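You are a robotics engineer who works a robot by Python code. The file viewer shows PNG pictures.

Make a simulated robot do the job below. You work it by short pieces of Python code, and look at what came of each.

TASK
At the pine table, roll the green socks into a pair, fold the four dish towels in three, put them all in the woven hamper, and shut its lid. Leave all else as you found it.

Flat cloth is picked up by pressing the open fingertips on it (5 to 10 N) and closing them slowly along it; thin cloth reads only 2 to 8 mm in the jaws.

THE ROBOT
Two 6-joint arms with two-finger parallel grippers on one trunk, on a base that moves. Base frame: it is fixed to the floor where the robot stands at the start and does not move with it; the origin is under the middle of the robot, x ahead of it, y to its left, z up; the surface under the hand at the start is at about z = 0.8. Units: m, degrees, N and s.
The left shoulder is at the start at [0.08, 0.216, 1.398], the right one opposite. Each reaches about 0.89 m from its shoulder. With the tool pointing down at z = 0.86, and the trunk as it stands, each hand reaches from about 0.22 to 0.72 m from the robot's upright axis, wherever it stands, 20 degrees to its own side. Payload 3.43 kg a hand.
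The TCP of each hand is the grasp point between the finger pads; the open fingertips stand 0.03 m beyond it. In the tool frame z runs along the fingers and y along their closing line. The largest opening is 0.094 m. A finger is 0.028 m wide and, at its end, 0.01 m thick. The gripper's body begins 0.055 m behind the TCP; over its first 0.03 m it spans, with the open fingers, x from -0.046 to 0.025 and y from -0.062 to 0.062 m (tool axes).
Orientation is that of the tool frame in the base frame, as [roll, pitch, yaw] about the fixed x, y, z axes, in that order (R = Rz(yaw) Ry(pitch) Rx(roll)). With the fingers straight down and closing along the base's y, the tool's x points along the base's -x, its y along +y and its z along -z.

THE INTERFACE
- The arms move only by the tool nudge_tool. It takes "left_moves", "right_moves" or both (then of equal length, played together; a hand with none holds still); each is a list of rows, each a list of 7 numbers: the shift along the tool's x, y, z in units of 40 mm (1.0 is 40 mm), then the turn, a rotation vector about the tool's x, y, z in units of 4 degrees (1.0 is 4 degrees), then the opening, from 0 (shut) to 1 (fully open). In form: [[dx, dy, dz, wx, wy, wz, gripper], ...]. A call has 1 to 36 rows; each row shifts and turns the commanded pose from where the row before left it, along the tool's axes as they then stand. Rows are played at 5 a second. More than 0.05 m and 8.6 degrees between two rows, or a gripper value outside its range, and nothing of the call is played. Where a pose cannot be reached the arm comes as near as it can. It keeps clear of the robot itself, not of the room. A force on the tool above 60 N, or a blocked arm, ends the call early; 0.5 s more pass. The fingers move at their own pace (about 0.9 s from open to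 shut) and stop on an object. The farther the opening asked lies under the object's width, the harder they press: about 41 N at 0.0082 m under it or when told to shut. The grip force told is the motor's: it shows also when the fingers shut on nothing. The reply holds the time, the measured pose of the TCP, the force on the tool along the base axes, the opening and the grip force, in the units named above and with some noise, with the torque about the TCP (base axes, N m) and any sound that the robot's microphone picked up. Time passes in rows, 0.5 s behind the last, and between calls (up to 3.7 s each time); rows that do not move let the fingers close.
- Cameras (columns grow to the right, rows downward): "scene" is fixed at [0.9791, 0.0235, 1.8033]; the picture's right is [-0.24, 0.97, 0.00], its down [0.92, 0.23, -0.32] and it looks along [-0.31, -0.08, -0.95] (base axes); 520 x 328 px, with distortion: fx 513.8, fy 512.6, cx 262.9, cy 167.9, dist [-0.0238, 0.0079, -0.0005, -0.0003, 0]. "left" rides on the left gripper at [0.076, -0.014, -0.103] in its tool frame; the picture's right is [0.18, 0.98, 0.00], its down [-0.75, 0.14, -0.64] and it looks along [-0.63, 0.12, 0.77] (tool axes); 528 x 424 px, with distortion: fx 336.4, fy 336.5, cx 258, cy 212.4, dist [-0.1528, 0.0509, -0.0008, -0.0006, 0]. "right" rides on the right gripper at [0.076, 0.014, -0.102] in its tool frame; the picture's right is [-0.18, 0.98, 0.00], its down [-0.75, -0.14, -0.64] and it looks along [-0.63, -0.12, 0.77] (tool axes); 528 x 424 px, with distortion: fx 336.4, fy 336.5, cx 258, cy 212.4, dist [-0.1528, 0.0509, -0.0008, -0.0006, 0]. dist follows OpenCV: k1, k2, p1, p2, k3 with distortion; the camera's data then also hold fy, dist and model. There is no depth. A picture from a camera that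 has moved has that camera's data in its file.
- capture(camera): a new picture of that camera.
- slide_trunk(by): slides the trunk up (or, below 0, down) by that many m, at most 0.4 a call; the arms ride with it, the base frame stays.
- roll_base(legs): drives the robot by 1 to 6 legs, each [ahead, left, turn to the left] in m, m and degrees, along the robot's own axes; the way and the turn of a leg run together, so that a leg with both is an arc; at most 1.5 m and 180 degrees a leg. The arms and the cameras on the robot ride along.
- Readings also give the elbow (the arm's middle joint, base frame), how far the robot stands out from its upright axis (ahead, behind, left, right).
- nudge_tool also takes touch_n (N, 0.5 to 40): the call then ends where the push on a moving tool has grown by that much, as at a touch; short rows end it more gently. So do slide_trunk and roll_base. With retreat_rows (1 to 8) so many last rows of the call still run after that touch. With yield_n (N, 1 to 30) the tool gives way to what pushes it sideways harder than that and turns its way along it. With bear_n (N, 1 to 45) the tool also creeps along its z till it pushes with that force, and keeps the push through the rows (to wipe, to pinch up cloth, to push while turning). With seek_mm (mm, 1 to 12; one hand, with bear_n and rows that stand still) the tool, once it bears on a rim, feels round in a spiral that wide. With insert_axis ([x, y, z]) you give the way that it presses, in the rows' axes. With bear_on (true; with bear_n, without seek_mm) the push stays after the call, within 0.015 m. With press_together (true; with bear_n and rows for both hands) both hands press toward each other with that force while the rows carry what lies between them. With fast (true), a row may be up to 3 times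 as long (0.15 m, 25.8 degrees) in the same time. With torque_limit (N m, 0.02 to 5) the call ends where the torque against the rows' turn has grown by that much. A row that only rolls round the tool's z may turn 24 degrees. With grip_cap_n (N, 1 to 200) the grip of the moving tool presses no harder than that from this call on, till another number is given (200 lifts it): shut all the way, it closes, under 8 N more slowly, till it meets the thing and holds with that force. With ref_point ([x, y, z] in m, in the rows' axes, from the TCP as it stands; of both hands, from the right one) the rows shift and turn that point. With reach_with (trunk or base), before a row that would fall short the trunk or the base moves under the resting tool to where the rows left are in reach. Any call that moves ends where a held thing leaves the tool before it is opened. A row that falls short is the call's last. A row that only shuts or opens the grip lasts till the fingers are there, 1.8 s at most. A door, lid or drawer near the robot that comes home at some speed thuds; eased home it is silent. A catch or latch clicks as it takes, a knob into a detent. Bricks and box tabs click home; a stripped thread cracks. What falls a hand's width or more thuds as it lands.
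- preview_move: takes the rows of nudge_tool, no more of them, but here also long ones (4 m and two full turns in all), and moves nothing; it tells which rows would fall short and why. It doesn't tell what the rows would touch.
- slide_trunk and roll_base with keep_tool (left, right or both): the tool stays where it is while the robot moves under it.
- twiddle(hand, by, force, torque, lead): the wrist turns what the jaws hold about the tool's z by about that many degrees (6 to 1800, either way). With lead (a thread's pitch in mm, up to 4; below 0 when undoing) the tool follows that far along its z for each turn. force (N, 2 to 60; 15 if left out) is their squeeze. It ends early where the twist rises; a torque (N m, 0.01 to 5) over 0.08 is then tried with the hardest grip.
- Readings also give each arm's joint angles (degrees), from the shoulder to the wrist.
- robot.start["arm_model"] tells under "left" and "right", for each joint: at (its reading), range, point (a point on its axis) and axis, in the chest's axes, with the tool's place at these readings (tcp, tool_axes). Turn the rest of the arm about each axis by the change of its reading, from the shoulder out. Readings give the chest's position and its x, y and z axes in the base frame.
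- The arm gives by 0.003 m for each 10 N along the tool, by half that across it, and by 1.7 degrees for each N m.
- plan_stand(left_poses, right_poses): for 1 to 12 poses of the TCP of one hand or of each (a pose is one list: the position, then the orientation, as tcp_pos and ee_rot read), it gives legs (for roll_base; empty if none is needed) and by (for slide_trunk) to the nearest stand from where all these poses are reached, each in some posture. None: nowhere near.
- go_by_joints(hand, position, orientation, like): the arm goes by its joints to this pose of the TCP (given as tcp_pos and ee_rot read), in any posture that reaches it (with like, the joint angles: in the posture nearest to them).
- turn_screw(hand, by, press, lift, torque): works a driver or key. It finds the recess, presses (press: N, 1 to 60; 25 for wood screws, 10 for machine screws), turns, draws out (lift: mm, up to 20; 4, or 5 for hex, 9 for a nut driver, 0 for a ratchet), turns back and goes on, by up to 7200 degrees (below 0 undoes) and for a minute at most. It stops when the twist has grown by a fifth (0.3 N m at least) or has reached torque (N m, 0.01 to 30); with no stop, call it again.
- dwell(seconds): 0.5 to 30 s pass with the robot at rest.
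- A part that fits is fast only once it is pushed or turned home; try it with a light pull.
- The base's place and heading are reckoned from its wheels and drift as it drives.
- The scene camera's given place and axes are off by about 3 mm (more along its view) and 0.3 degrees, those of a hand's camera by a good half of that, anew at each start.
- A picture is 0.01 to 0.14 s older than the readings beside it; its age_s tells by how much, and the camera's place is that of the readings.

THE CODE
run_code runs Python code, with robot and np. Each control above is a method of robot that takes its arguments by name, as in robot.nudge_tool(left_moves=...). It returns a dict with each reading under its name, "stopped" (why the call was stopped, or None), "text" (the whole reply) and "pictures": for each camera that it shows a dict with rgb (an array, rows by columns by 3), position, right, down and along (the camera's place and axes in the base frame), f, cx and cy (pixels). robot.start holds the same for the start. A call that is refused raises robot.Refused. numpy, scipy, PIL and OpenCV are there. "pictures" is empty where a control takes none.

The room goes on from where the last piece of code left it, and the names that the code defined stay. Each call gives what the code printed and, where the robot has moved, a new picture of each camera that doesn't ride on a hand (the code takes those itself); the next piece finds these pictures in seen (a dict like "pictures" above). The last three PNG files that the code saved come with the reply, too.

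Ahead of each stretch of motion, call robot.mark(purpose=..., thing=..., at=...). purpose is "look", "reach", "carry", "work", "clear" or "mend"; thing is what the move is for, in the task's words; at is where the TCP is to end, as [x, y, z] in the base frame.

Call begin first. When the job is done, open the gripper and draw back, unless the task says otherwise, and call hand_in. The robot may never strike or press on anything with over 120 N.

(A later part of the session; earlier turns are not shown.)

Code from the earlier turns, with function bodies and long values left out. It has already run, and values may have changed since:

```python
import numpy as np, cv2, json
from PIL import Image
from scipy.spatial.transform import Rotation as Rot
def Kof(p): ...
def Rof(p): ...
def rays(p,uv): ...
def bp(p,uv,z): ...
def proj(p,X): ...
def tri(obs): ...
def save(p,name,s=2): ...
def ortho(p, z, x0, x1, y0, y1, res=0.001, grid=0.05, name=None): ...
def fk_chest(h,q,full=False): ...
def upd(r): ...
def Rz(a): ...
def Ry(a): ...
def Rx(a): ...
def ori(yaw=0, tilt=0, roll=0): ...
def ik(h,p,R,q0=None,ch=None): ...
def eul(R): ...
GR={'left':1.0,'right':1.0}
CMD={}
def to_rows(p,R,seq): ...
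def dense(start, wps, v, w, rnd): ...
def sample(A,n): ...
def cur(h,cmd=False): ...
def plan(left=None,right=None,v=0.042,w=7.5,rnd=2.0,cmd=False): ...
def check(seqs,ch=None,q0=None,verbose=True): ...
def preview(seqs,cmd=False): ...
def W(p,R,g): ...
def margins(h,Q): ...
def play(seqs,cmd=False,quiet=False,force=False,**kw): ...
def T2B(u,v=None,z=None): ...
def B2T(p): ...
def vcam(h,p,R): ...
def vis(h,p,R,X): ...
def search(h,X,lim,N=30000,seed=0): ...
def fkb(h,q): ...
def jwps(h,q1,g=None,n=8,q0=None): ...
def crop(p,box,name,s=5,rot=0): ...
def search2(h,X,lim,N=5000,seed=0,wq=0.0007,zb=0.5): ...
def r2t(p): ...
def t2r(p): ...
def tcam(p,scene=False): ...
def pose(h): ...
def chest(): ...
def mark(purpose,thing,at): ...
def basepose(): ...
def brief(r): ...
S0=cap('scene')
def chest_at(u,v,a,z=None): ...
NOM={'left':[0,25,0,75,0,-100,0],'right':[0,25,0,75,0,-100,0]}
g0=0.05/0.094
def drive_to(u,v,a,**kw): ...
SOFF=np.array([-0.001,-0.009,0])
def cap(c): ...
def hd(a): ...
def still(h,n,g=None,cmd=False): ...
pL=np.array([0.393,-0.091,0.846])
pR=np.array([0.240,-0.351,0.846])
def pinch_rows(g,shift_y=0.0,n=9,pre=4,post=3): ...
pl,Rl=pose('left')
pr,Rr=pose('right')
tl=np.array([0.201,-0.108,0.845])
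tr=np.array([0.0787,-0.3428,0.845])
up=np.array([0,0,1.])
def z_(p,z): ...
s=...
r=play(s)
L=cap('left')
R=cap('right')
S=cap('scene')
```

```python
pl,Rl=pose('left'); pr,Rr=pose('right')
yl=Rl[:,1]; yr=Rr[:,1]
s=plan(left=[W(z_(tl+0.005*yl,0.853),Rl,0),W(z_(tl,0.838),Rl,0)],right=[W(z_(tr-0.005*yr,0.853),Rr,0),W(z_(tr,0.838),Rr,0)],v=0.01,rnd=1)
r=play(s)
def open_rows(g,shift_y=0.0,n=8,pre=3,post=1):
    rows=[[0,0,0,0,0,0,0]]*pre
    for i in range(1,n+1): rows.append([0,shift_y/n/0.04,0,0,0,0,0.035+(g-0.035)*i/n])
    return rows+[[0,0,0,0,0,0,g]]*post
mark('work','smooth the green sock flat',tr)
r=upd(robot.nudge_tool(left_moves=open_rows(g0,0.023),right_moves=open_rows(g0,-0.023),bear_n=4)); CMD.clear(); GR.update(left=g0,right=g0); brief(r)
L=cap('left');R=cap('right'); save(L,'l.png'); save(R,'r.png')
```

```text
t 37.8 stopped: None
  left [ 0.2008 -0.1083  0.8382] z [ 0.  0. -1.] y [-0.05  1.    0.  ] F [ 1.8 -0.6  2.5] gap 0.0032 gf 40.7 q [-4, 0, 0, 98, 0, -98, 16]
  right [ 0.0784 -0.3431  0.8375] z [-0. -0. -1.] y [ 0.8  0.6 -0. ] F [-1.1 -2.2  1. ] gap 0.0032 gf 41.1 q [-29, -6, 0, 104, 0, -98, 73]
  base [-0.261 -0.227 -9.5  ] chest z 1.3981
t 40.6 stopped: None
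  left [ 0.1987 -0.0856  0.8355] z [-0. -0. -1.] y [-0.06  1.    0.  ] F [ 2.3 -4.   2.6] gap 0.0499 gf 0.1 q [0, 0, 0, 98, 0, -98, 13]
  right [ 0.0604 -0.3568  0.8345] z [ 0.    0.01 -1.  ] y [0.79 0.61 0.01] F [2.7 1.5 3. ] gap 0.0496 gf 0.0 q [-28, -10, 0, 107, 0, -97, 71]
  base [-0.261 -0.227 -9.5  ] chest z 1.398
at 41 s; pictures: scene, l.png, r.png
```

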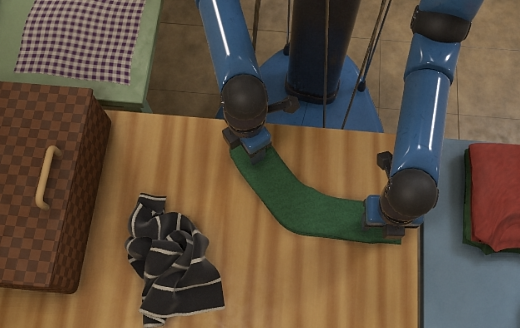

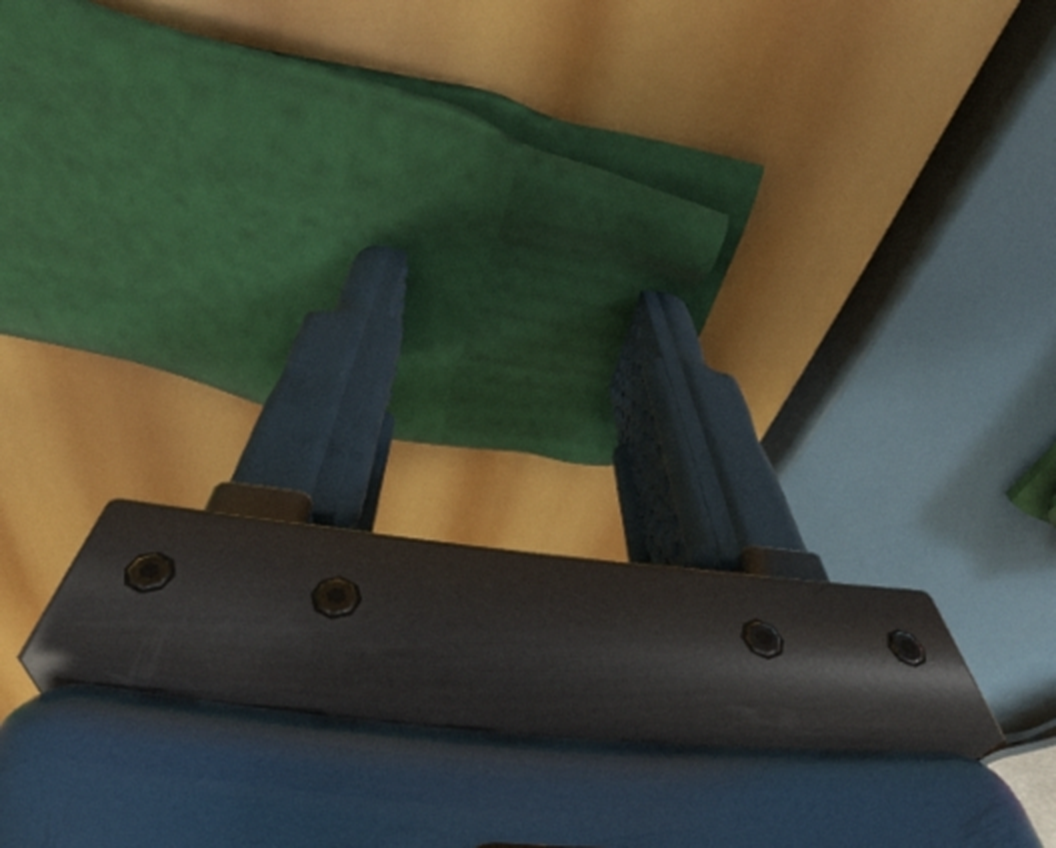

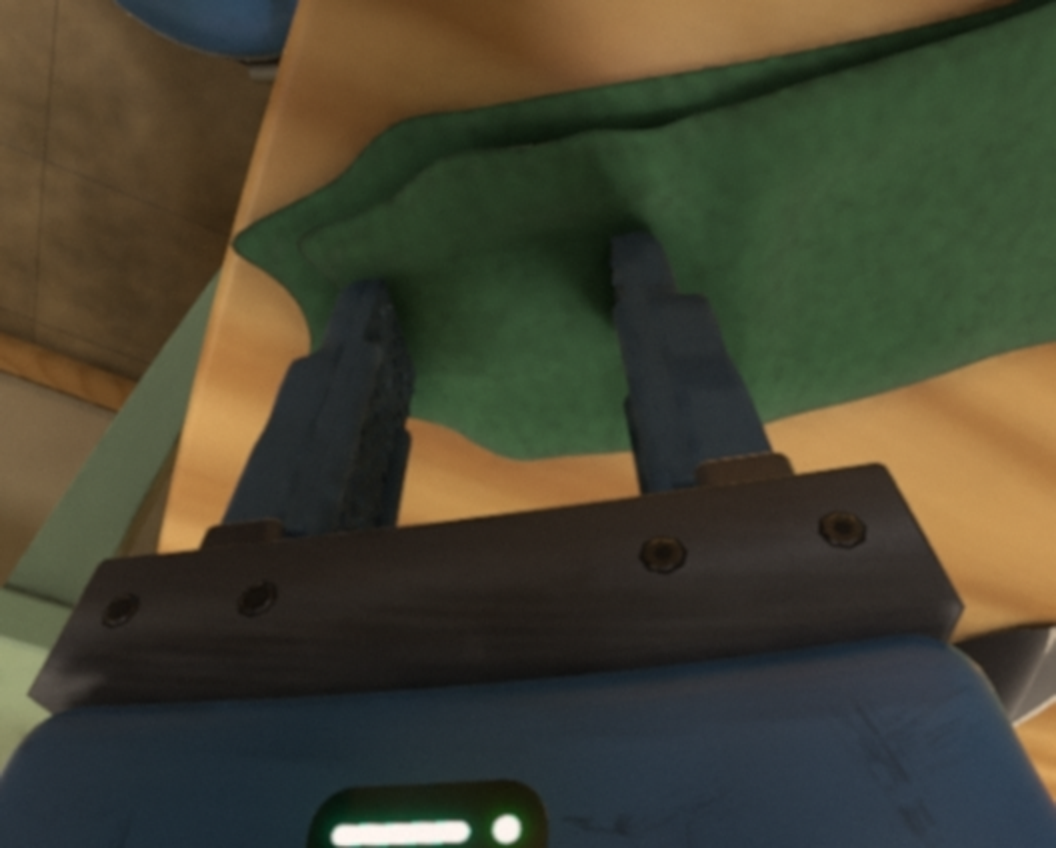

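```python
ortho(R,0.805,-0.03,0.22,-0.45,-0.2,res=0.0004,grid=0.025,name='o1.png')
S=cap('scene'); ortho(S,0.805,-0.05,0.35,-0.5,0.05,res=0.0006,grid=0.05,name='o2.png')
print(bp(R,np.array([(233,243),(302,241),(308,345),(400,122),(440,160),(525,460)])/2,0.805))
```

```text
[[-0.0017 -0.368   0.805 ]
 [ 0.0119 -0.3611  0.805 ]
 [ 0.0206 -0.3861  0.805 ]
 [ 0.0218 -0.3291  0.805 ]
 [ 0.0316 -0.3325  0.805 ]
 [ 0.0831 -0.3958  0.805 ]]
at 41 s; pictures: o1.png, o2.png
```

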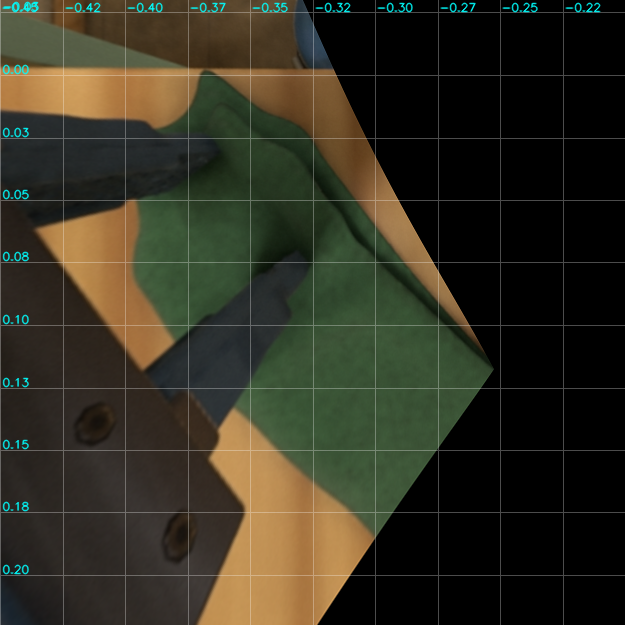

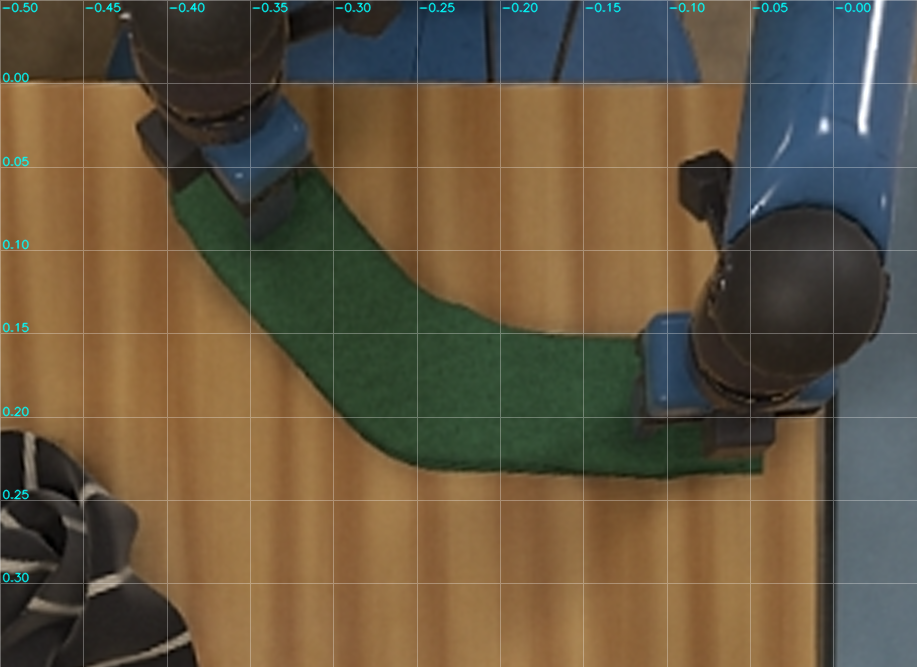

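```python
pl,Rl=pose('left'); pr,Rr=pose('right')
g1=0.036/0.094
mark('reach','the toes of both green socks',(0.052,-0.3634,0.836))
s=plan(left=[W(z_(pl,0.86),Rl,g0),W((0.22,-0.01,0.95),ori(0),g0)],right=[W(z_(pr,0.846),Rr,g0),W((0.052,-0.3634,0.846),ori(-50),g1),W((0.052,-0.3634,0.837),ori(-50),g1)],v=0.025,rnd=1)
r=play(s)
mark('work','pinch the toes of both green socks',(0.0655,-0.352,0.835))
r=upd(robot.nudge_tool(right_moves=pinch_rows(g1,0.016,n=7,pre=5,post=3),bear_n=8)); CMD.clear(); GR.update(right=0); brief(r)
R=cap('right'); save(R,'r.png')
```

```text
left 7 rows; worst err 0.0081 at 6 qmin [  -0.   -0.    0.  100.    0. -115.   -3.] qmax [  12.    4.    0.  113.    0. -100.   13.] end [  12.    4.    0.  113.    0. -115.   -3.]
right 7 rows; worst err 0.0000 at 1 qmin [-28. -11.   0. 108.   0. -99.  68.] qmax [-27. -10.   0. 110.   0. -97.  71.] end [-27. -11.   0. 109.   0. -98.  68.]
Traceback (most recent call last):
  File "code24", line 6, in <module>
    r=play(s)
  File "code6", line 10, in play
    check(seqs); raise RuntimeError('unreachable '+h)
                 ^^^^^^^^^^^^^^^^^^^^^^^^^^^^^^^^^^^^
RuntimeError: unreachable left
at 41 s; pictures: none, as the robot has not moved
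```

```python
s=plan(left=[W(z_(pl,0.86),Rl,g0),W((0.23,-0.02,0.94),ori(0,6),g0)],right=[W(z_(pr,0.846),Rr,g0),W((0.052,-0.3634,0.846),ori(-50),g1),W((0.052,-0.3634,0.837),ori(-50),g1)],v=0.025,rnd=1)
mark('reach','the toes of both green socks',(0.052,-0.3634,0.836))
r=play(s)
mark('work','pinch the toes of both green socks',(0.0655,-0.352,0.835))
r=upd(robot.nudge_tool(right_moves=pinch_rows(g1,0.016,n=7,pre=5,post=3),bear_n=8)); CMD.clear(); GR.update(right=0); brief(r)
R=cap('right'); save(R,'r.png')
```

```text
t 42.5 stopped: None
  left [ 0.2312 -0.0195  0.9396] z [ 0.1  -0.   -0.99] y [ 0.01  1.   -0.  ] F [-0.1 -2.  -2.3] gap 0.0499 gf 0.1 q [10, 3, 0, 113, 0, -110, -1]
  right [ 0.0517 -0.3637  0.8358] z [-0. -0. -1.] y [ 0.77  0.64 -0.01] F [ 0.2 -0.6  0.7] gap 0.0357 gf 0.2 q [-27, -11, 0, 109, 0, -98, 68]
  base [-0.261 -0.227 -9.5  ] chest z 1.398
t 45.6 stopped: None
  left [ 0.23   -0.0194  0.9396] z [ 0.1  -0.   -0.99] y [ 0.  1. -0.] F [-0.2 -1.9 -2.3] gap 0.0499 gf 0.0 q [10, 3, 0, 113, 0, -110, -1]
  right [ 0.0638 -0.3536  0.834 ] z [-0.   -0.01 -1.  ] y [ 0.77  0.64 -0.01] F [-2.7 -2.2  7.8] gap 0.0064 gf 12.5 q [-29, -9, 0, 106, 0, -98, 70]
  base [-0.261 -0.227 -9.5  ] chest z 1.3981
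at 46 s; pictures: scene, r.png
```

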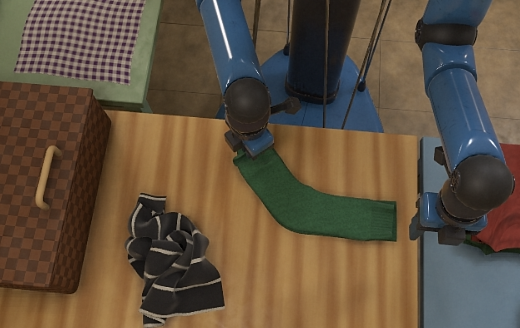

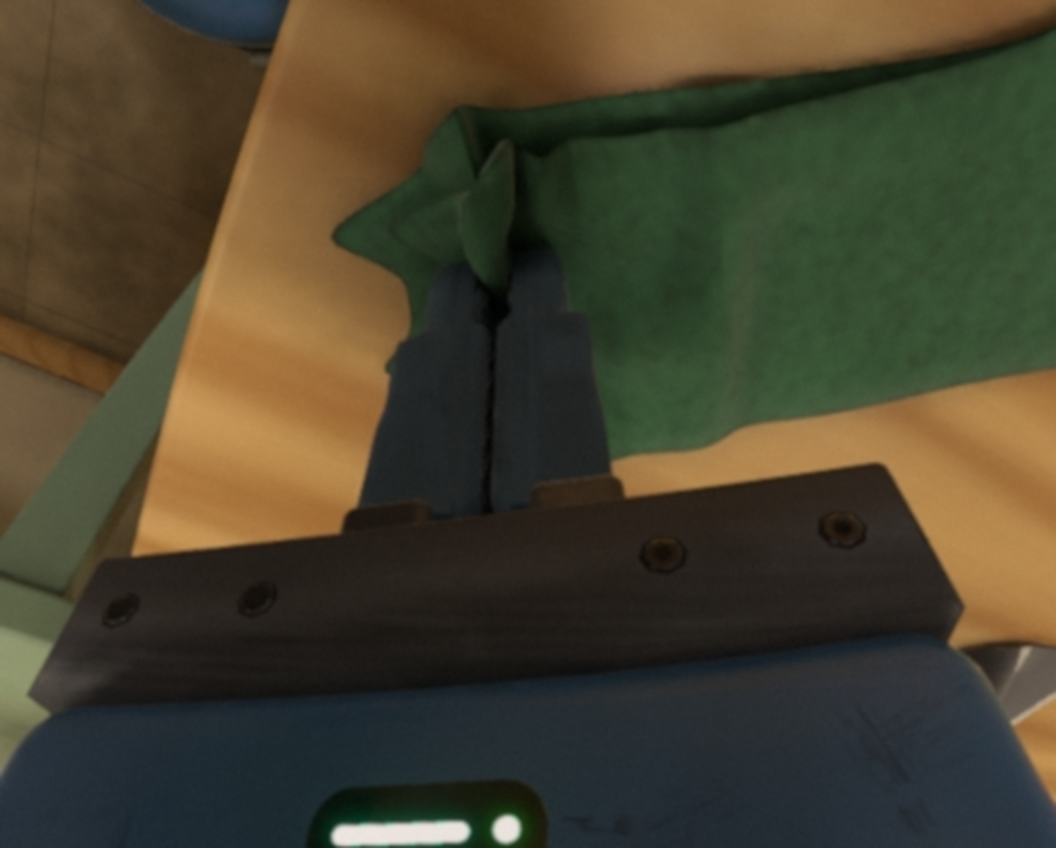

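```python
def tip(h):
    p,R=pose(h); return p+0.03*R[:,2]
def TP(t,R,g): return (np.array(t,float)-0.03*R[:,2],R,g)
def lean(dh,phi): return Rot.from_rotvec(np.cross(up,hd(dh))*np.radians(phi)).as_matrix()
def arc(t0,R0,dh,D,H,phi,zend,n=10,g=0,yaw=0,phi0=0):
    seq=[]
    for i in range(1,n+1):
        s=i/n; s=0.5*s+0.5*(3*s*s-2*s**3); a=np.pi*s
        t=np.array(t0)+hd(dh)*D*(1-np.cos(a))/2; t[2]=t0[2]+(zend-t0[2])*s+H*np.sin(a)
        seq.append(TP(t,lean(dh,phi*s)@Rz(yaw*s)@R0,g))
    return seq
t0=tip('right'); R0=ori(-50)
seq=still('right',1,0)+arc(t0,R0,40,0.052,0.028,35,0.823)
mark('work','roll the green socks',seq[-1][0])
r=play({'right':seq})
R=cap('right'); save(R,'r.png'); S=cap('scene'); crop(S,(190,90,410,260),'s.png',5)
```

```text
right 11 rows; worst err 0.0248 at 8 qmin [ -36.   -9.    0.   60.   -9. -115.   70.] qmax [-29.  23.   0. 106.  -0. -98.  76.] end [ -36.   23.    0.   60.   -9. -115.   76.]
Traceback (most recent call last):
  File "code26", line 16, in <module>
    r=play({'right':seq})
  File "code6", line 10, in play
    check(seqs); raise RuntimeError('unreachable '+h)
                 ^^^^^^^^^^^^^^^^^^^^^^^^^^^^^^^^^^^^
RuntimeError: unreachable right
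at 46 s; pictures: none, as the robot has not moved
```

```python
c,C=chest()
for zc in (1.398,1.45,1.505):
    out=[]
    for h,t,dh in [('right',(0.104,-0.32,0.823),40),('right',(0.14,-0.29,0.828),40),('right',(0.17,-0.25,0.83),50),('right',(0.19,-0.17,0.835),80),('right',(0.19,-0.08,0.84),90),('left',(0.14,-0.29,0.828),40),('left',(0.19,-0.17,0.835),80),('left',(0.19,-0.08,0.84),90)]:
        mx=-1
        for phi in range(0,61,3):
            p,R,_=TP(t,lean(dh,phi)@ori(dh-90),0)
            q,e=ik(h,p,R,NOM[h],(z_(c,zc),C))
            if e>1e-4 or abs(q[5])>113.5: break
            mx=phi
        out.append(mx)
    print(zc,out)
```

```text
1.398 [15, 21, 36, 27, 15, 60, 60, 60]
1.45 [42, 36, 27, 18, 6, 57, 60, 60]
1.505 [33, 27, 18, 9, -1, 45, 60, 60]
at 46 s; pictures: none, as the robot has not moved
```

```python
seq=still('right',1,0)+arc(t0,R0,40,0.054,0.026,14,0.817)
mark('work','roll the green socks',seq[-1][0])
r=play({'right':seq})
R=cap('right'); save(R,'r.png'); S=cap('scene'); crop(S,(190,90,410,260),'s.png',5)
```

```text
t 49.4 stopped: None
  left [ 0.2307 -0.0193  0.9393] z [ 0.1  -0.   -0.99] y [ 0.  1. -0.] F [ 0.2 -1.9 -1.4] gap 0.0499 gf 0.2 q [10, 3, 0, 113, 0, -110, -1]
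  right [ 0.1112 -0.3135  0.8433] z [-0.19 -0.16 -0.97] y [ 0.74  0.62 -0.24] F [-2.7 -1.8  2.3] gap 0.0049 gf 40.9 q [-34, 8, 0, 89, -4, -110, 74]
  base [-0.261 -0.227 -9.5  ] chest z 1.3981
at 49 s; pictures: scene, r.png, s.png
```

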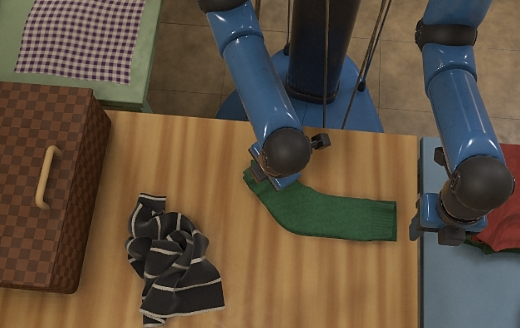

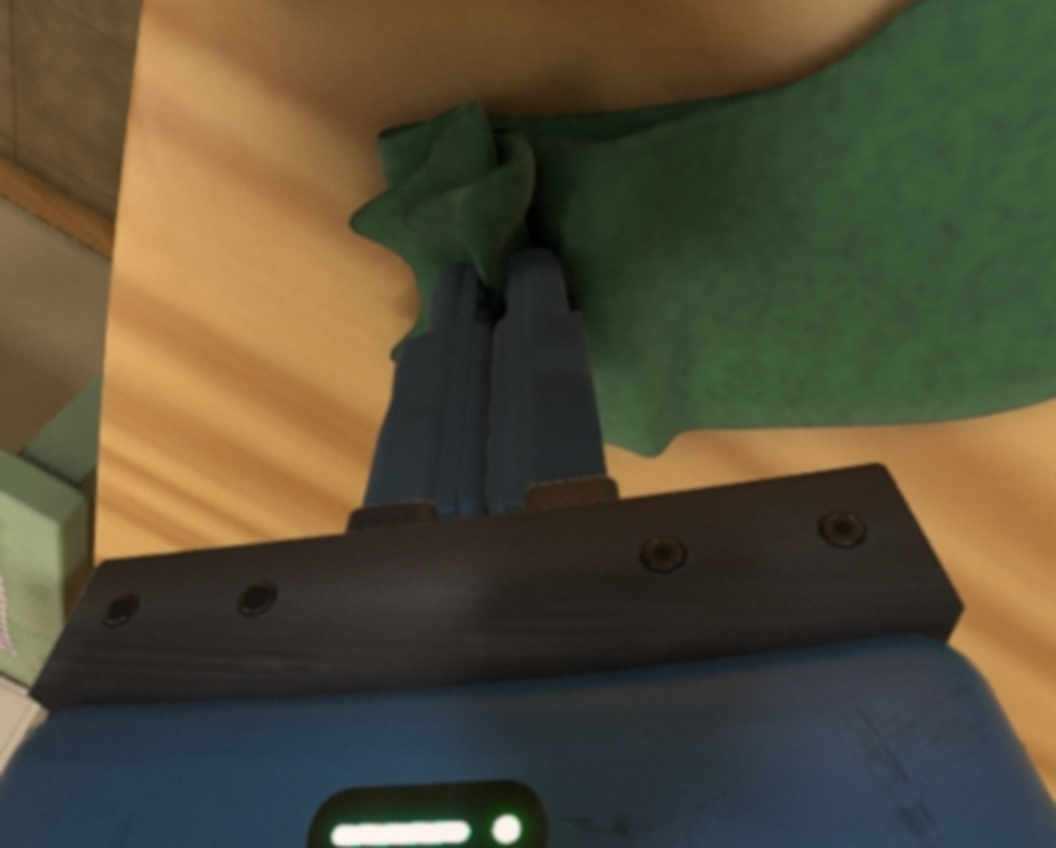

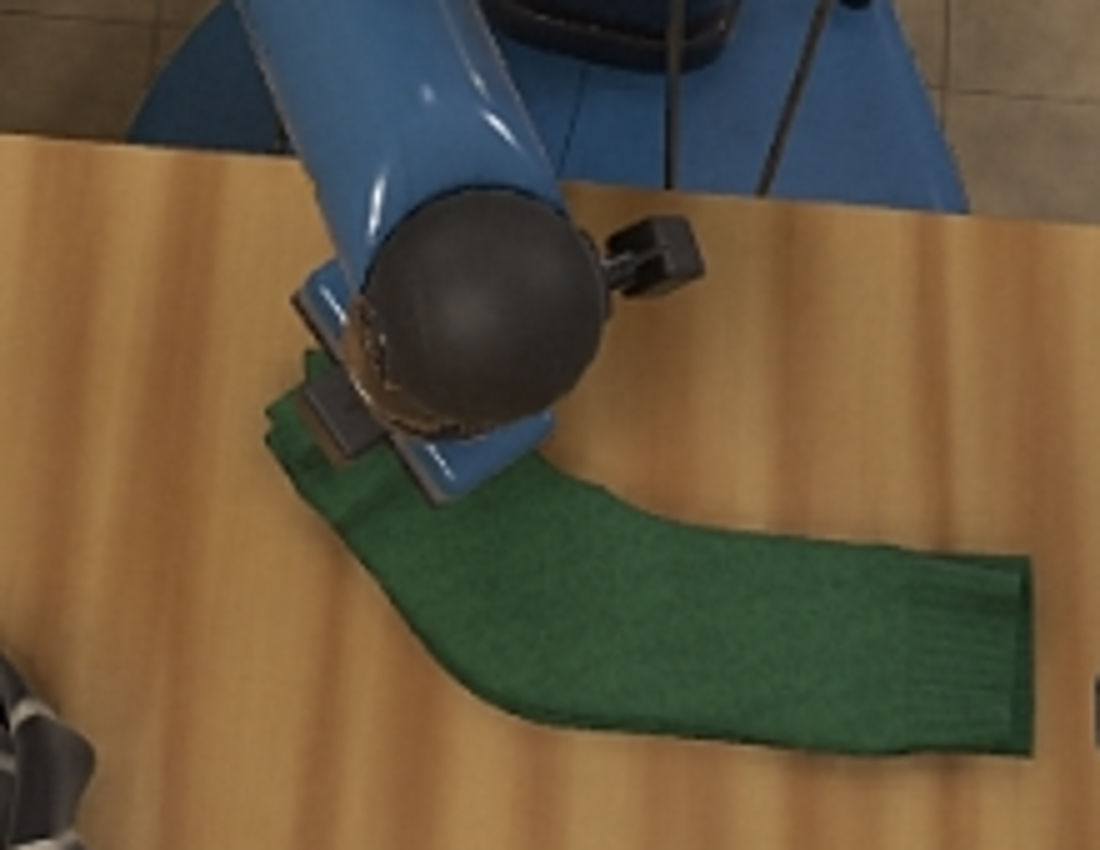

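```python
t=tip('right'); Rr=pose('right')[1]; d=hd(40)
mark('clear','the green socks',t+[0,0,0.08])
seq=[TP(t+[0,0,0.001],Rr,0.12),TP(t+[0,0,0.002],Rr,0.22),TP(t+[0,0,0.003]+0.002*d,Rr,0.22),TP(t+[0,0,0.006]+0.008*d,Rr,0.22),TP(t+[0,0,0.013]+0.014*d,lean(40,11)@R0,0.22),TP(t+[0,0,0.025]+0.012*d,lean(40,7)@R0,0.3),TP(t+[0,0,0.038]+0.002*d,lean(40,3)@R0,0.4),TP(t+[0,0,0.045]-0.012*d,R0,0.5),TP(t+[0,0,0.046]-0.02*d,R0,0.5)]
r=play({'right':seq})
R=cap('right'); save(R,'r.png'); S=cap('scene'); crop(S,(190,90,410,260),'s.png',5)
ortho(R,0.81,0.02,0.27,-0.42,-0.17,res=0.0004,grid=0.025,name='o1.png')
```

```text
t 51.7 stopped: None
  left [ 0.2308 -0.0194  0.9392] z [ 0.1  -0.   -0.99] y [ 0.  1. -0.] F [-0.3 -1.7 -0.3] gap 0.0499 gf 0.1 q [10, 3, 0, 113, 0, -110, -1]
  right [ 0.0905 -0.3309  0.8898] z [-0.  0. -1.] y [ 0.76  0.64 -0.  ] F [-0.7 -0.8 -0.8] gap 0.0464 gf 0.0 q [-31, -3, 0, 110, 0, -108, 71]
  base [-0.261 -0.227 -9.4  ] chest z 1.398
at 52 s; pictures: scene, r.png, s.png, o1.png
```

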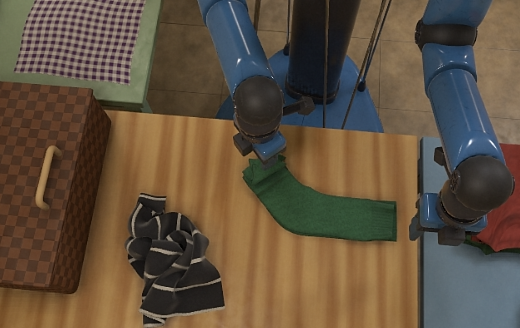

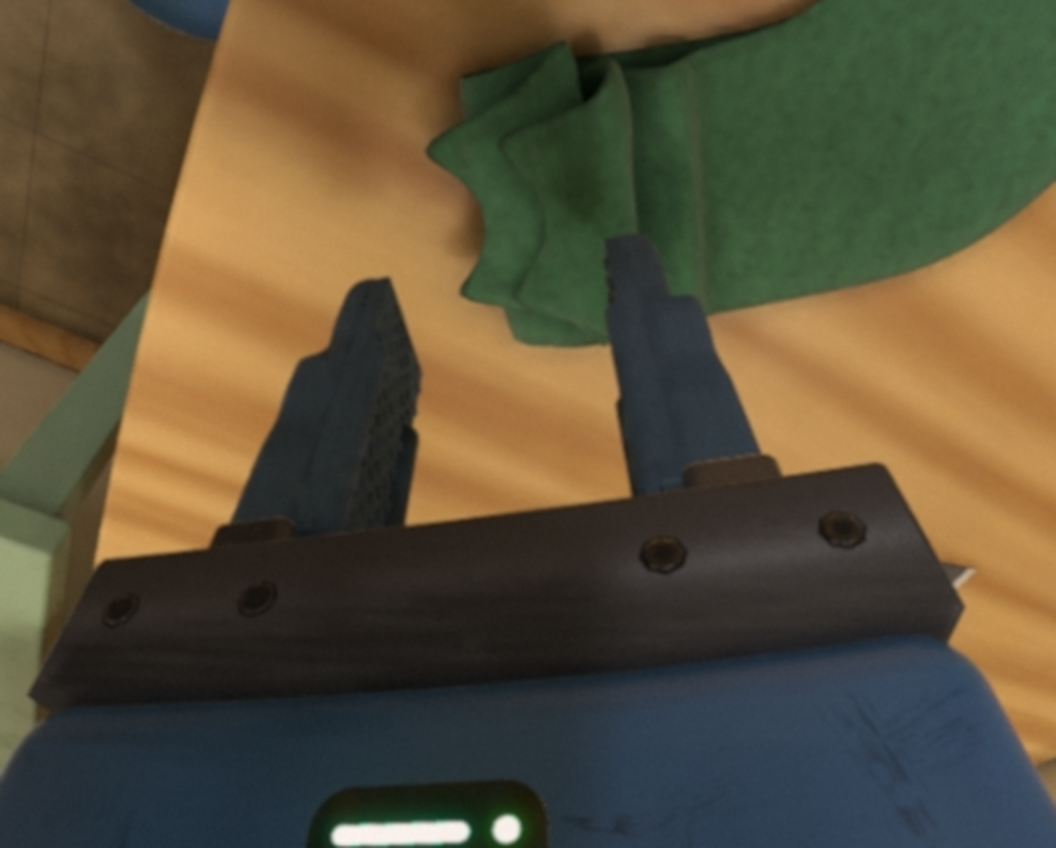

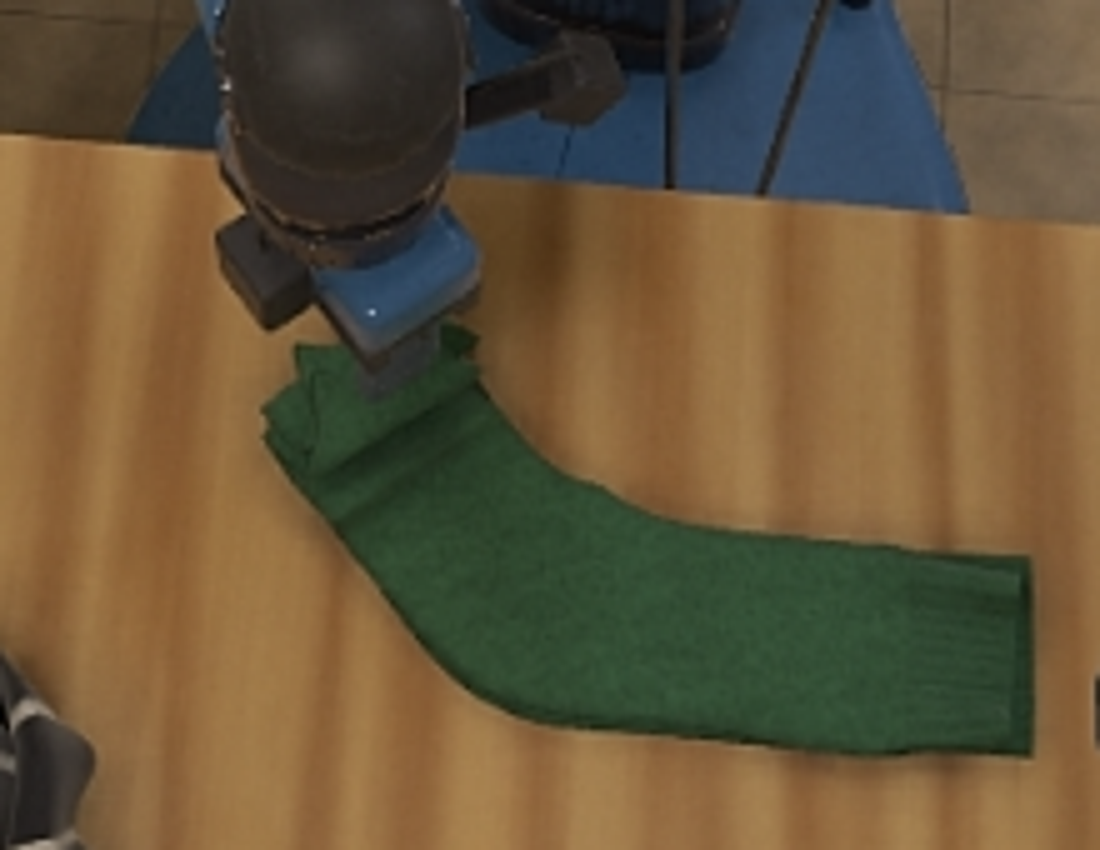

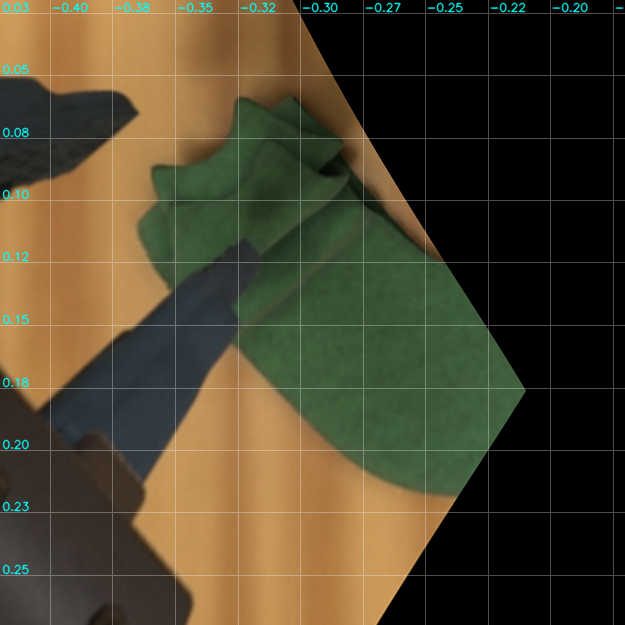

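```python
F0=np.array([0.085,-0.334,0]); dh=39; d=hd(dh)
Rg=lean(dh,-14)@ori(dh-90); gb=0.030
tg=z_(F0+0.009*d,0.808)
sl=[W((0.20,-0.12,0.93),ori(-20,3),gb/0.094),TP(tg-0.06*Rg[:,2],Rg,gb/0.094),TP(tg-0.028*Rg[:,2],Rg,gb/0.094)]
sr=[W((0.11,-0.42,0.96),ori(-35,12),0.5),W((0.14,-0.56,1.03),ori(-25,22),0.5),W((0.17,-0.68,1.04),ori(-15,20),0.5)]
s=plan(left=sl,right=sr,v=0.035)
check(s)
for phi in (-30,-14,30,65,75):
    print(phi,ik('left',*TP((0.13,-0.30,0.83),lean(dh,phi)@ori(dh-90),0)[:2],NOM['left']))
preview(s)
```

```text
left 14 rows; worst err 0.0000 at 9 qmin [ -52.   -1.    0.   95.  -14. -111.   -4.] qmax [   9.    6.    0.  114.    0. -103.    7.] end [ -51.    6.    0.   95.  -14. -103.    7.]
right 14 rows; worst err 0.0000 at 8 qmin [ -30.   -5.    0.  112.   -9. -111.  -15.] qmax [  24.   13.    0.  131.    7. -108.   69.] end [  24.   13.    0.  118.    7. -111.  -15.]
-30 (array([-52.3251,   6.1227,   0.    ,  89.0373, -29.9133, -99.7582,   6.594 ]), np.float64(1.896883115651921e-10))
-14 (array([-43.4966,   5.1359,   0.    ,  94.6402, -14.2097, -99.9178,  -0.7001]), np.float64(2.600960875465668e-12))
30 (array([ -19.0401,   10.3703,    0.    ,   83.607 ,   28.4686, -104.6421,  -17.992 ]), np.float64(3.69350266178164e-14))
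65 (array([  -8.1503,   25.153 ,    0.    ,   42.1581,   52.3036, -107.4444,  -36.3406]), np.float64(1.6315934293107424e-11))
75 (array([  -6.6466,   37.2702,    0.    ,   12.4818,   54.702 , -103.3835,  -49.7876]), np.float64(0.007381230711016195))
every row is in reach
at 52 s; pictures: scene
```

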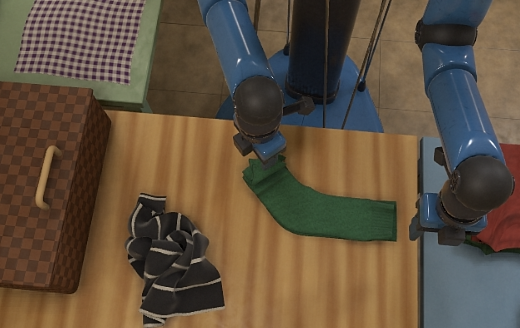

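```python
mark('reach','the rolled end of the green socks',sl[-1][0])
r=play(s)
L=cap('left'); save(L,'l.png'); S=cap('scene'); R=cap('right'); save(R,'r.png'); R6=R
def overlay(p,pts,name,s=2):
    im=np.array(Image.fromarray(p['rgb']).resize((p['rgb'].shape[1]*s,p['rgb'].shape[0]*s),Image.BICUBIC))
    for i,uv in enumerate(proj(p,pts)):
        c=tuple(int(round(x)) for x in (uv+0.5)*s-0.5); cv2.circle(im,c,4,(255,255,0),1); cv2.putText(im,str(i),(c[0]+5,c[1]-5),cv2.FONT_HERSHEY_SIMPLEX,0.5,(255,255,0),1)
    Image.fromarray(im).save(name)
y=Rg[:,1]
overlay(L,[tg-gb/2*y,tg+gb/2*y],'l.png')
```

```text
t 55.0 stopped: None
  left [ 0.0814 -0.3375  0.8637] z [ 0.19  0.15 -0.97] y [0.75 0.61 0.24] F [-0.1 -1.2  1.3] gap 0.0299 gf 0.0 q [-52, 6, 0, 95, -14, -102, 7]
  right [ 0.1689 -0.6802  1.0403] z [ 0.33 -0.09 -0.94] y [0.26 0.97 0.  ] F [-0.8  0.5 -1.4] gap 0.0464 gf 0.1 q [24, 13, 0, 118, 7, -112, -15]
  base [-0.261 -0.227 -9.5  ] chest z 1.398
at 55 s; pictures: scene, r.png, l.png
```

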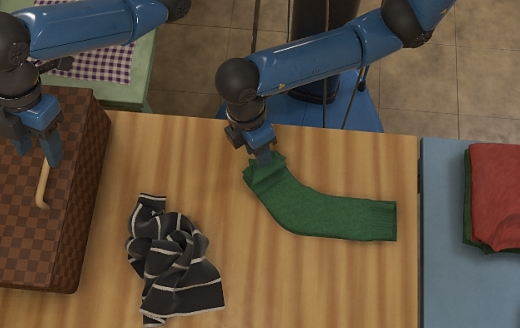

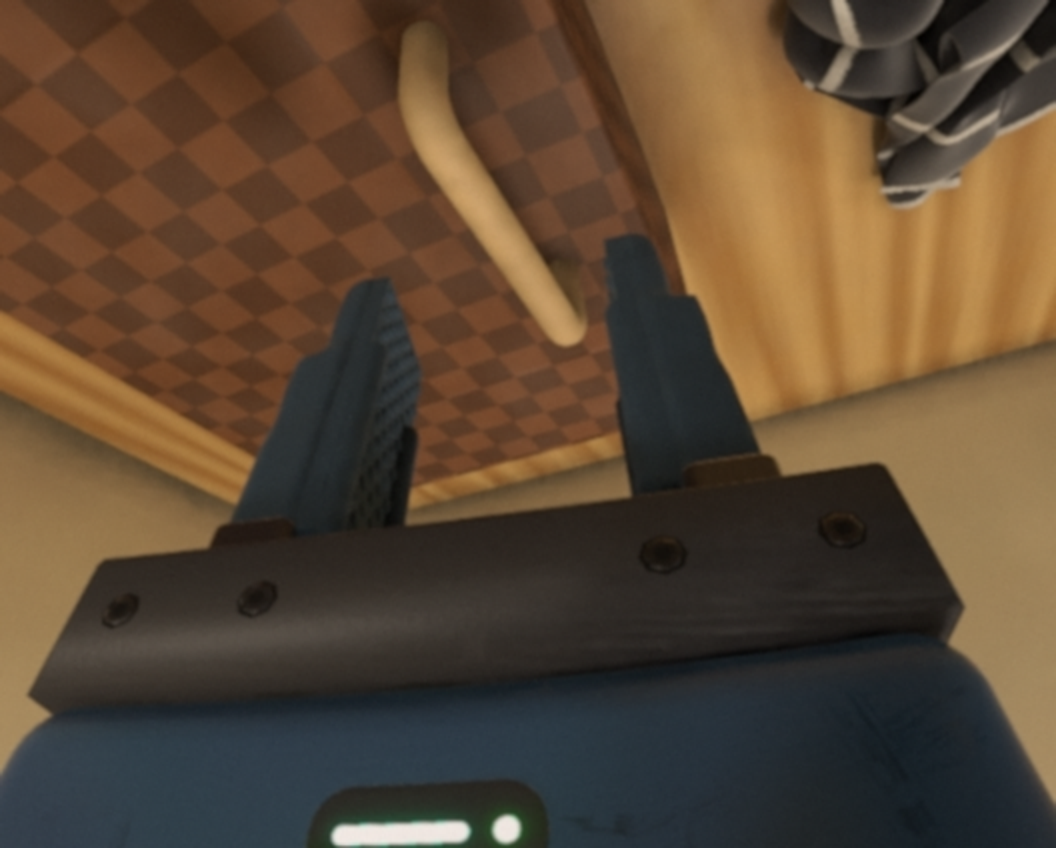

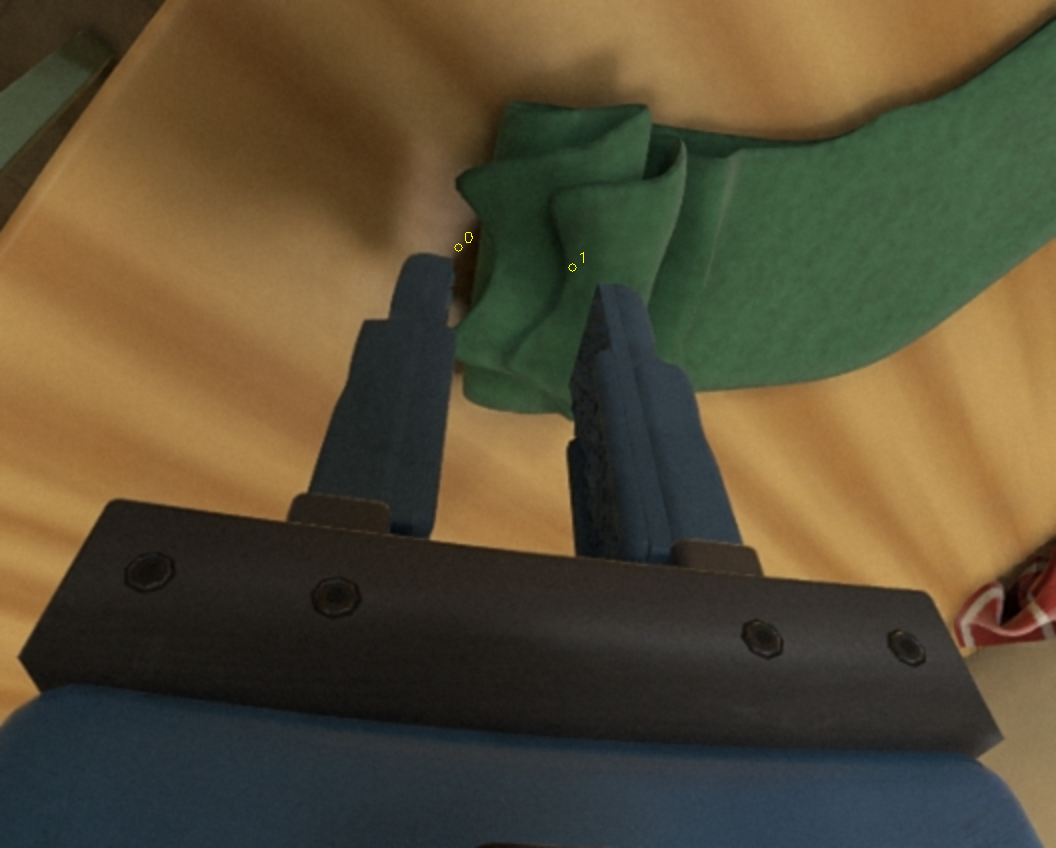

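```python
gb=0.034; tg=z_(F0+0.011*d,0.811)
s=plan(left=[TP(tg,Rg,gb/0.094)],v=0.012,rnd=1)
r=play(s,quiet=True)
mark('work','roll the green socks',tg+[0,0,0.03])
r=upd(robot.nudge_tool(left_moves=pinch_rows(gb/0.094,0.006,n=7,pre=5,post=4),bear_n=6)); CMD.clear(); GR.update(left=0); brief(r); print(tip('left'))
L=cap('left'); save(L,'l.png')
```

```text
t 65.6 stopped: None
  left [ 0.0932 -0.3277  0.8389] z [ 0.19  0.16 -0.97] y [0.76 0.61 0.25] F [ 0.4 -1.3  6.2] gap 0.0067 gf 6.9 q [-49, 5, 0, 91, -14, -98, 6]
  right [ 0.1687 -0.6802  1.0402] z [ 0.33 -0.09 -0.94] y [ 0.26  0.97 -0.  ] F [-1.   0.4 -1.8] gap 0.0464 gf 0.0 q [24, 13, 0, 118, 7, -112, -15]
  base [-0.261 -0.227 -9.5  ] chest z 1.398
[ 0.0989 -0.323   0.8098]
at 66 s; pictures: scene, l.png
```

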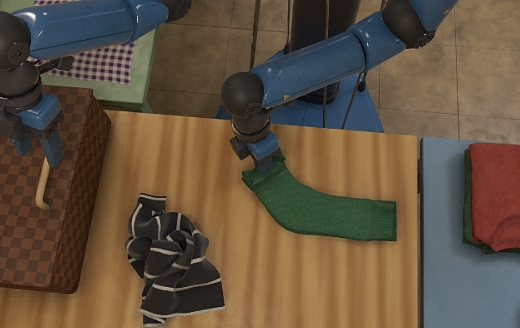

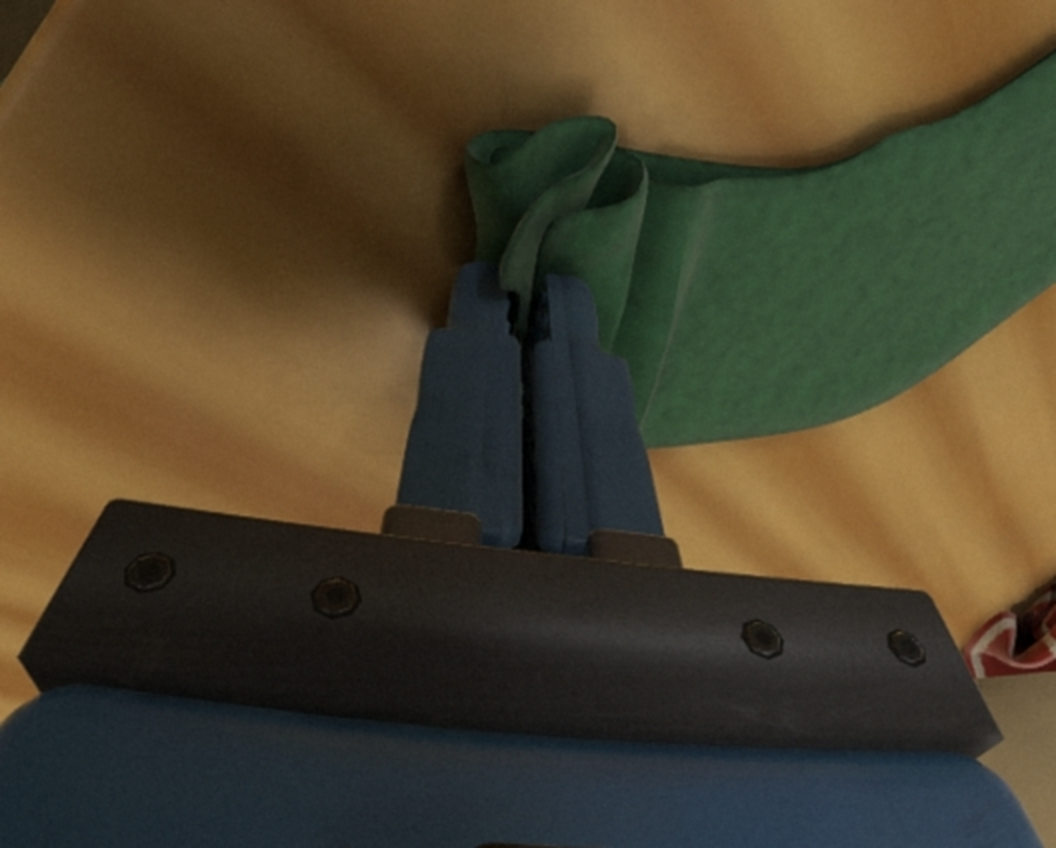

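```python
t0=tip('left'); R0=pose('left')[1]
seq=[TP(t0,R0,0),TP(t0+[0,0,0.002],R0,0)]+[TP(t0+[0,0,0.002+0.018*s]+0.004*s*d,lean(dh,20*s)@R0,0) for s in (0.25,0.55,0.85,1)]
r=play({'left':seq}); print(tip('left'))
L=cap('left'); crop(L,(170,20,430,230),'l.png',4); S=cap('scene'); crop(S,(190,90,410,260),'s.png',5)
```

```text
t 67.2 stopped: None
  left [ 0.1053 -0.3182  0.8579] z [-0.08 -0.06 -0.99] y [ 0.77  0.62 -0.1 ] F [ 0.   0.1 -0.9] gap 0.0043 gf 41.4 q [-37, 5, 0, 96, 6, -101, -4]
  right [ 0.1694 -0.6804  1.04  ] z [ 0.33 -0.09 -0.94] y [ 0.26  0.97 -0.  ] F [-0.8  0.4 -1.8] gap 0.0464 gf 0.1 q [24, 13, 0, 118, 7, -112, -15]
  base [-0.261 -0.227 -9.5  ] chest z 1.398
[ 0.103  -0.3201  0.8281]
at 67 s; pictures: scene, l.png, s.png
```

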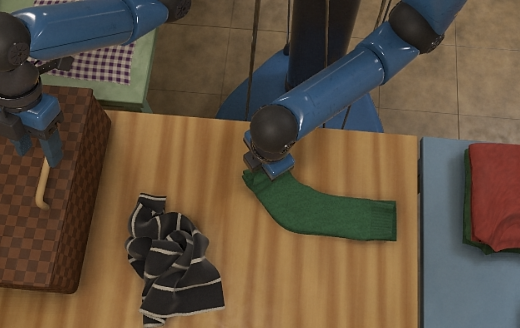

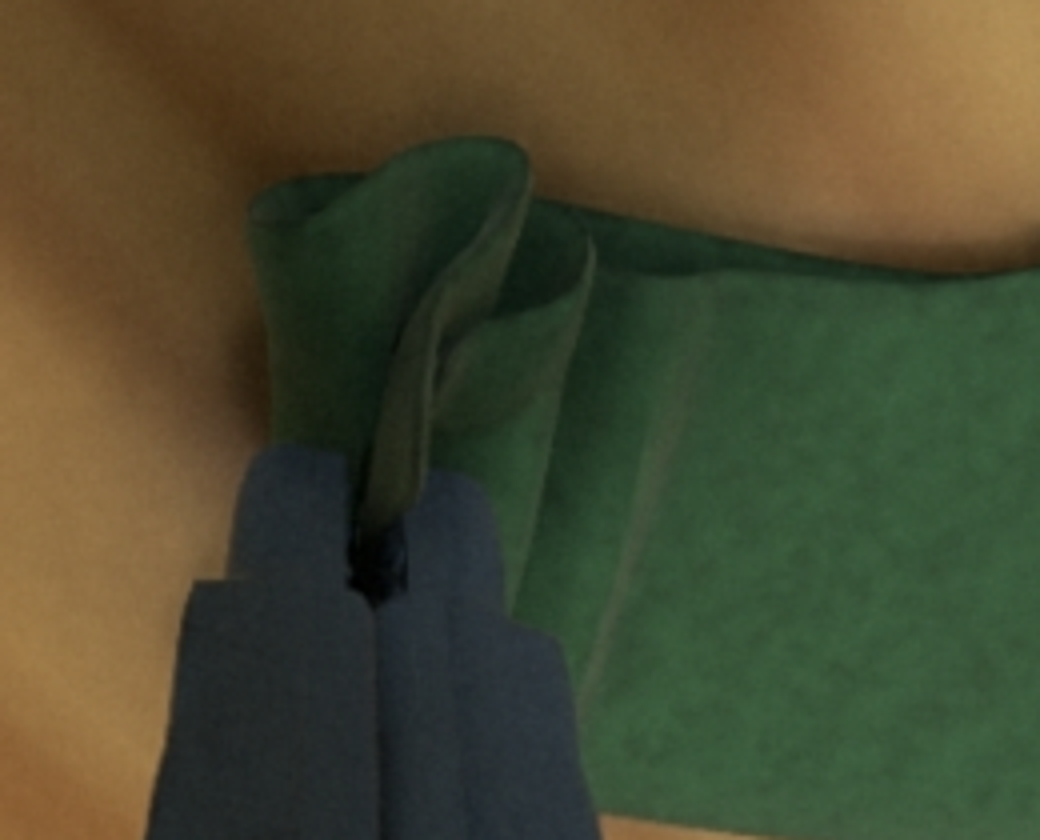

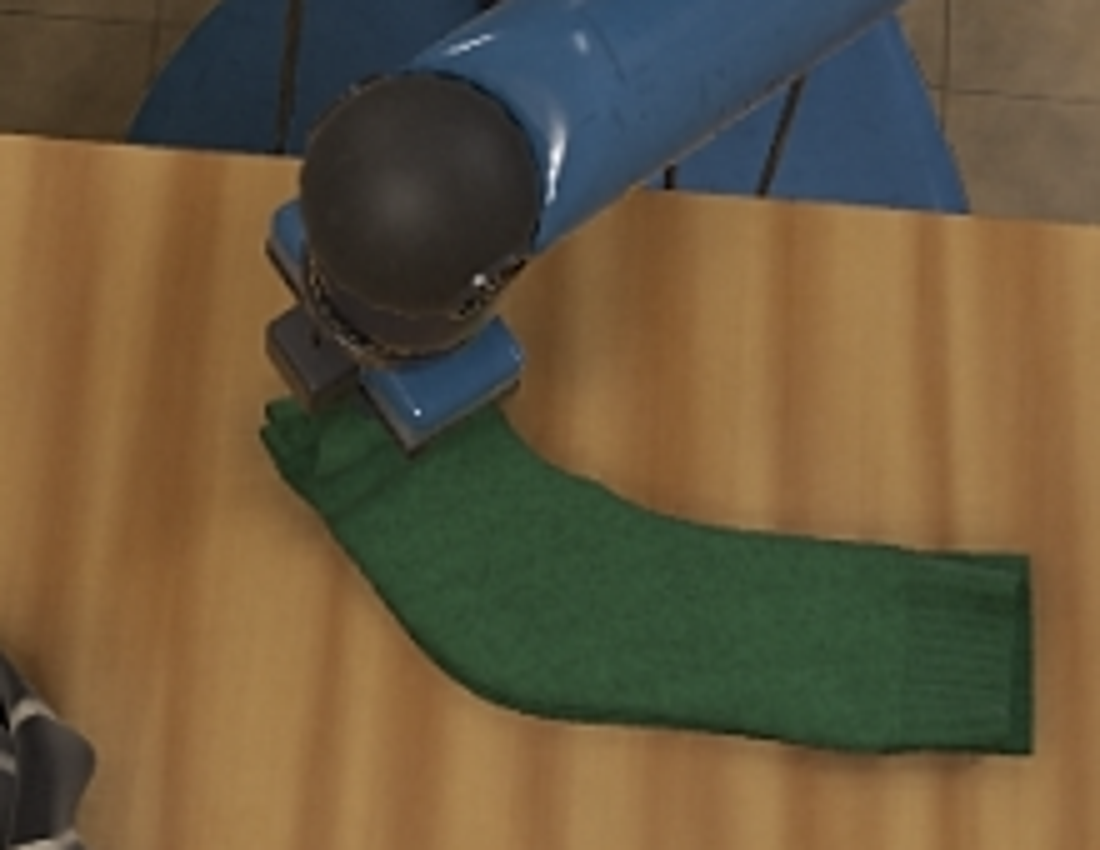

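```python
t1=tip('left'); R1_=pose('left')[1]
s=plan(left=[TP(z_(t1-0.01*d,0.848),lean(dh,0)@ori(dh-90),0),TP(z_(t1-0.032*d,0.858),lean(dh,0)@ori(dh-90),0)],v=0.012,rnd=1)
r=play(s); print(tip('left'))
L=cap('left'); crop(L,(170,20,430,230),'l.png',4); S=cap('scene'); crop(S,(190,90,410,260),'s.png',5)
```

```text
t 68.9 stopped: None
  left [ 0.0774 -0.34    0.8881] z [-0. -0. -1.] y [ 0.78  0.63 -0.  ] F [ 2.1  0.3 -0.2] gap 0.0043 gf 41.5 q [-45, 5, 0, 101, 0, -106, 3]
  right [ 0.1692 -0.6803  1.0399] z [ 0.33 -0.09 -0.94] y [ 0.26  0.97 -0.  ] F [-0.9  0.5 -1.8] gap 0.0464 gf 0.1 q [24, 13, 0, 118, 7, -112, -15]
  base [-0.261 -0.227 -9.5  ] chest z 1.398
[ 0.0773 -0.3401  0.8581]
at 69 s; pictures: scene, l.png, s.png
```

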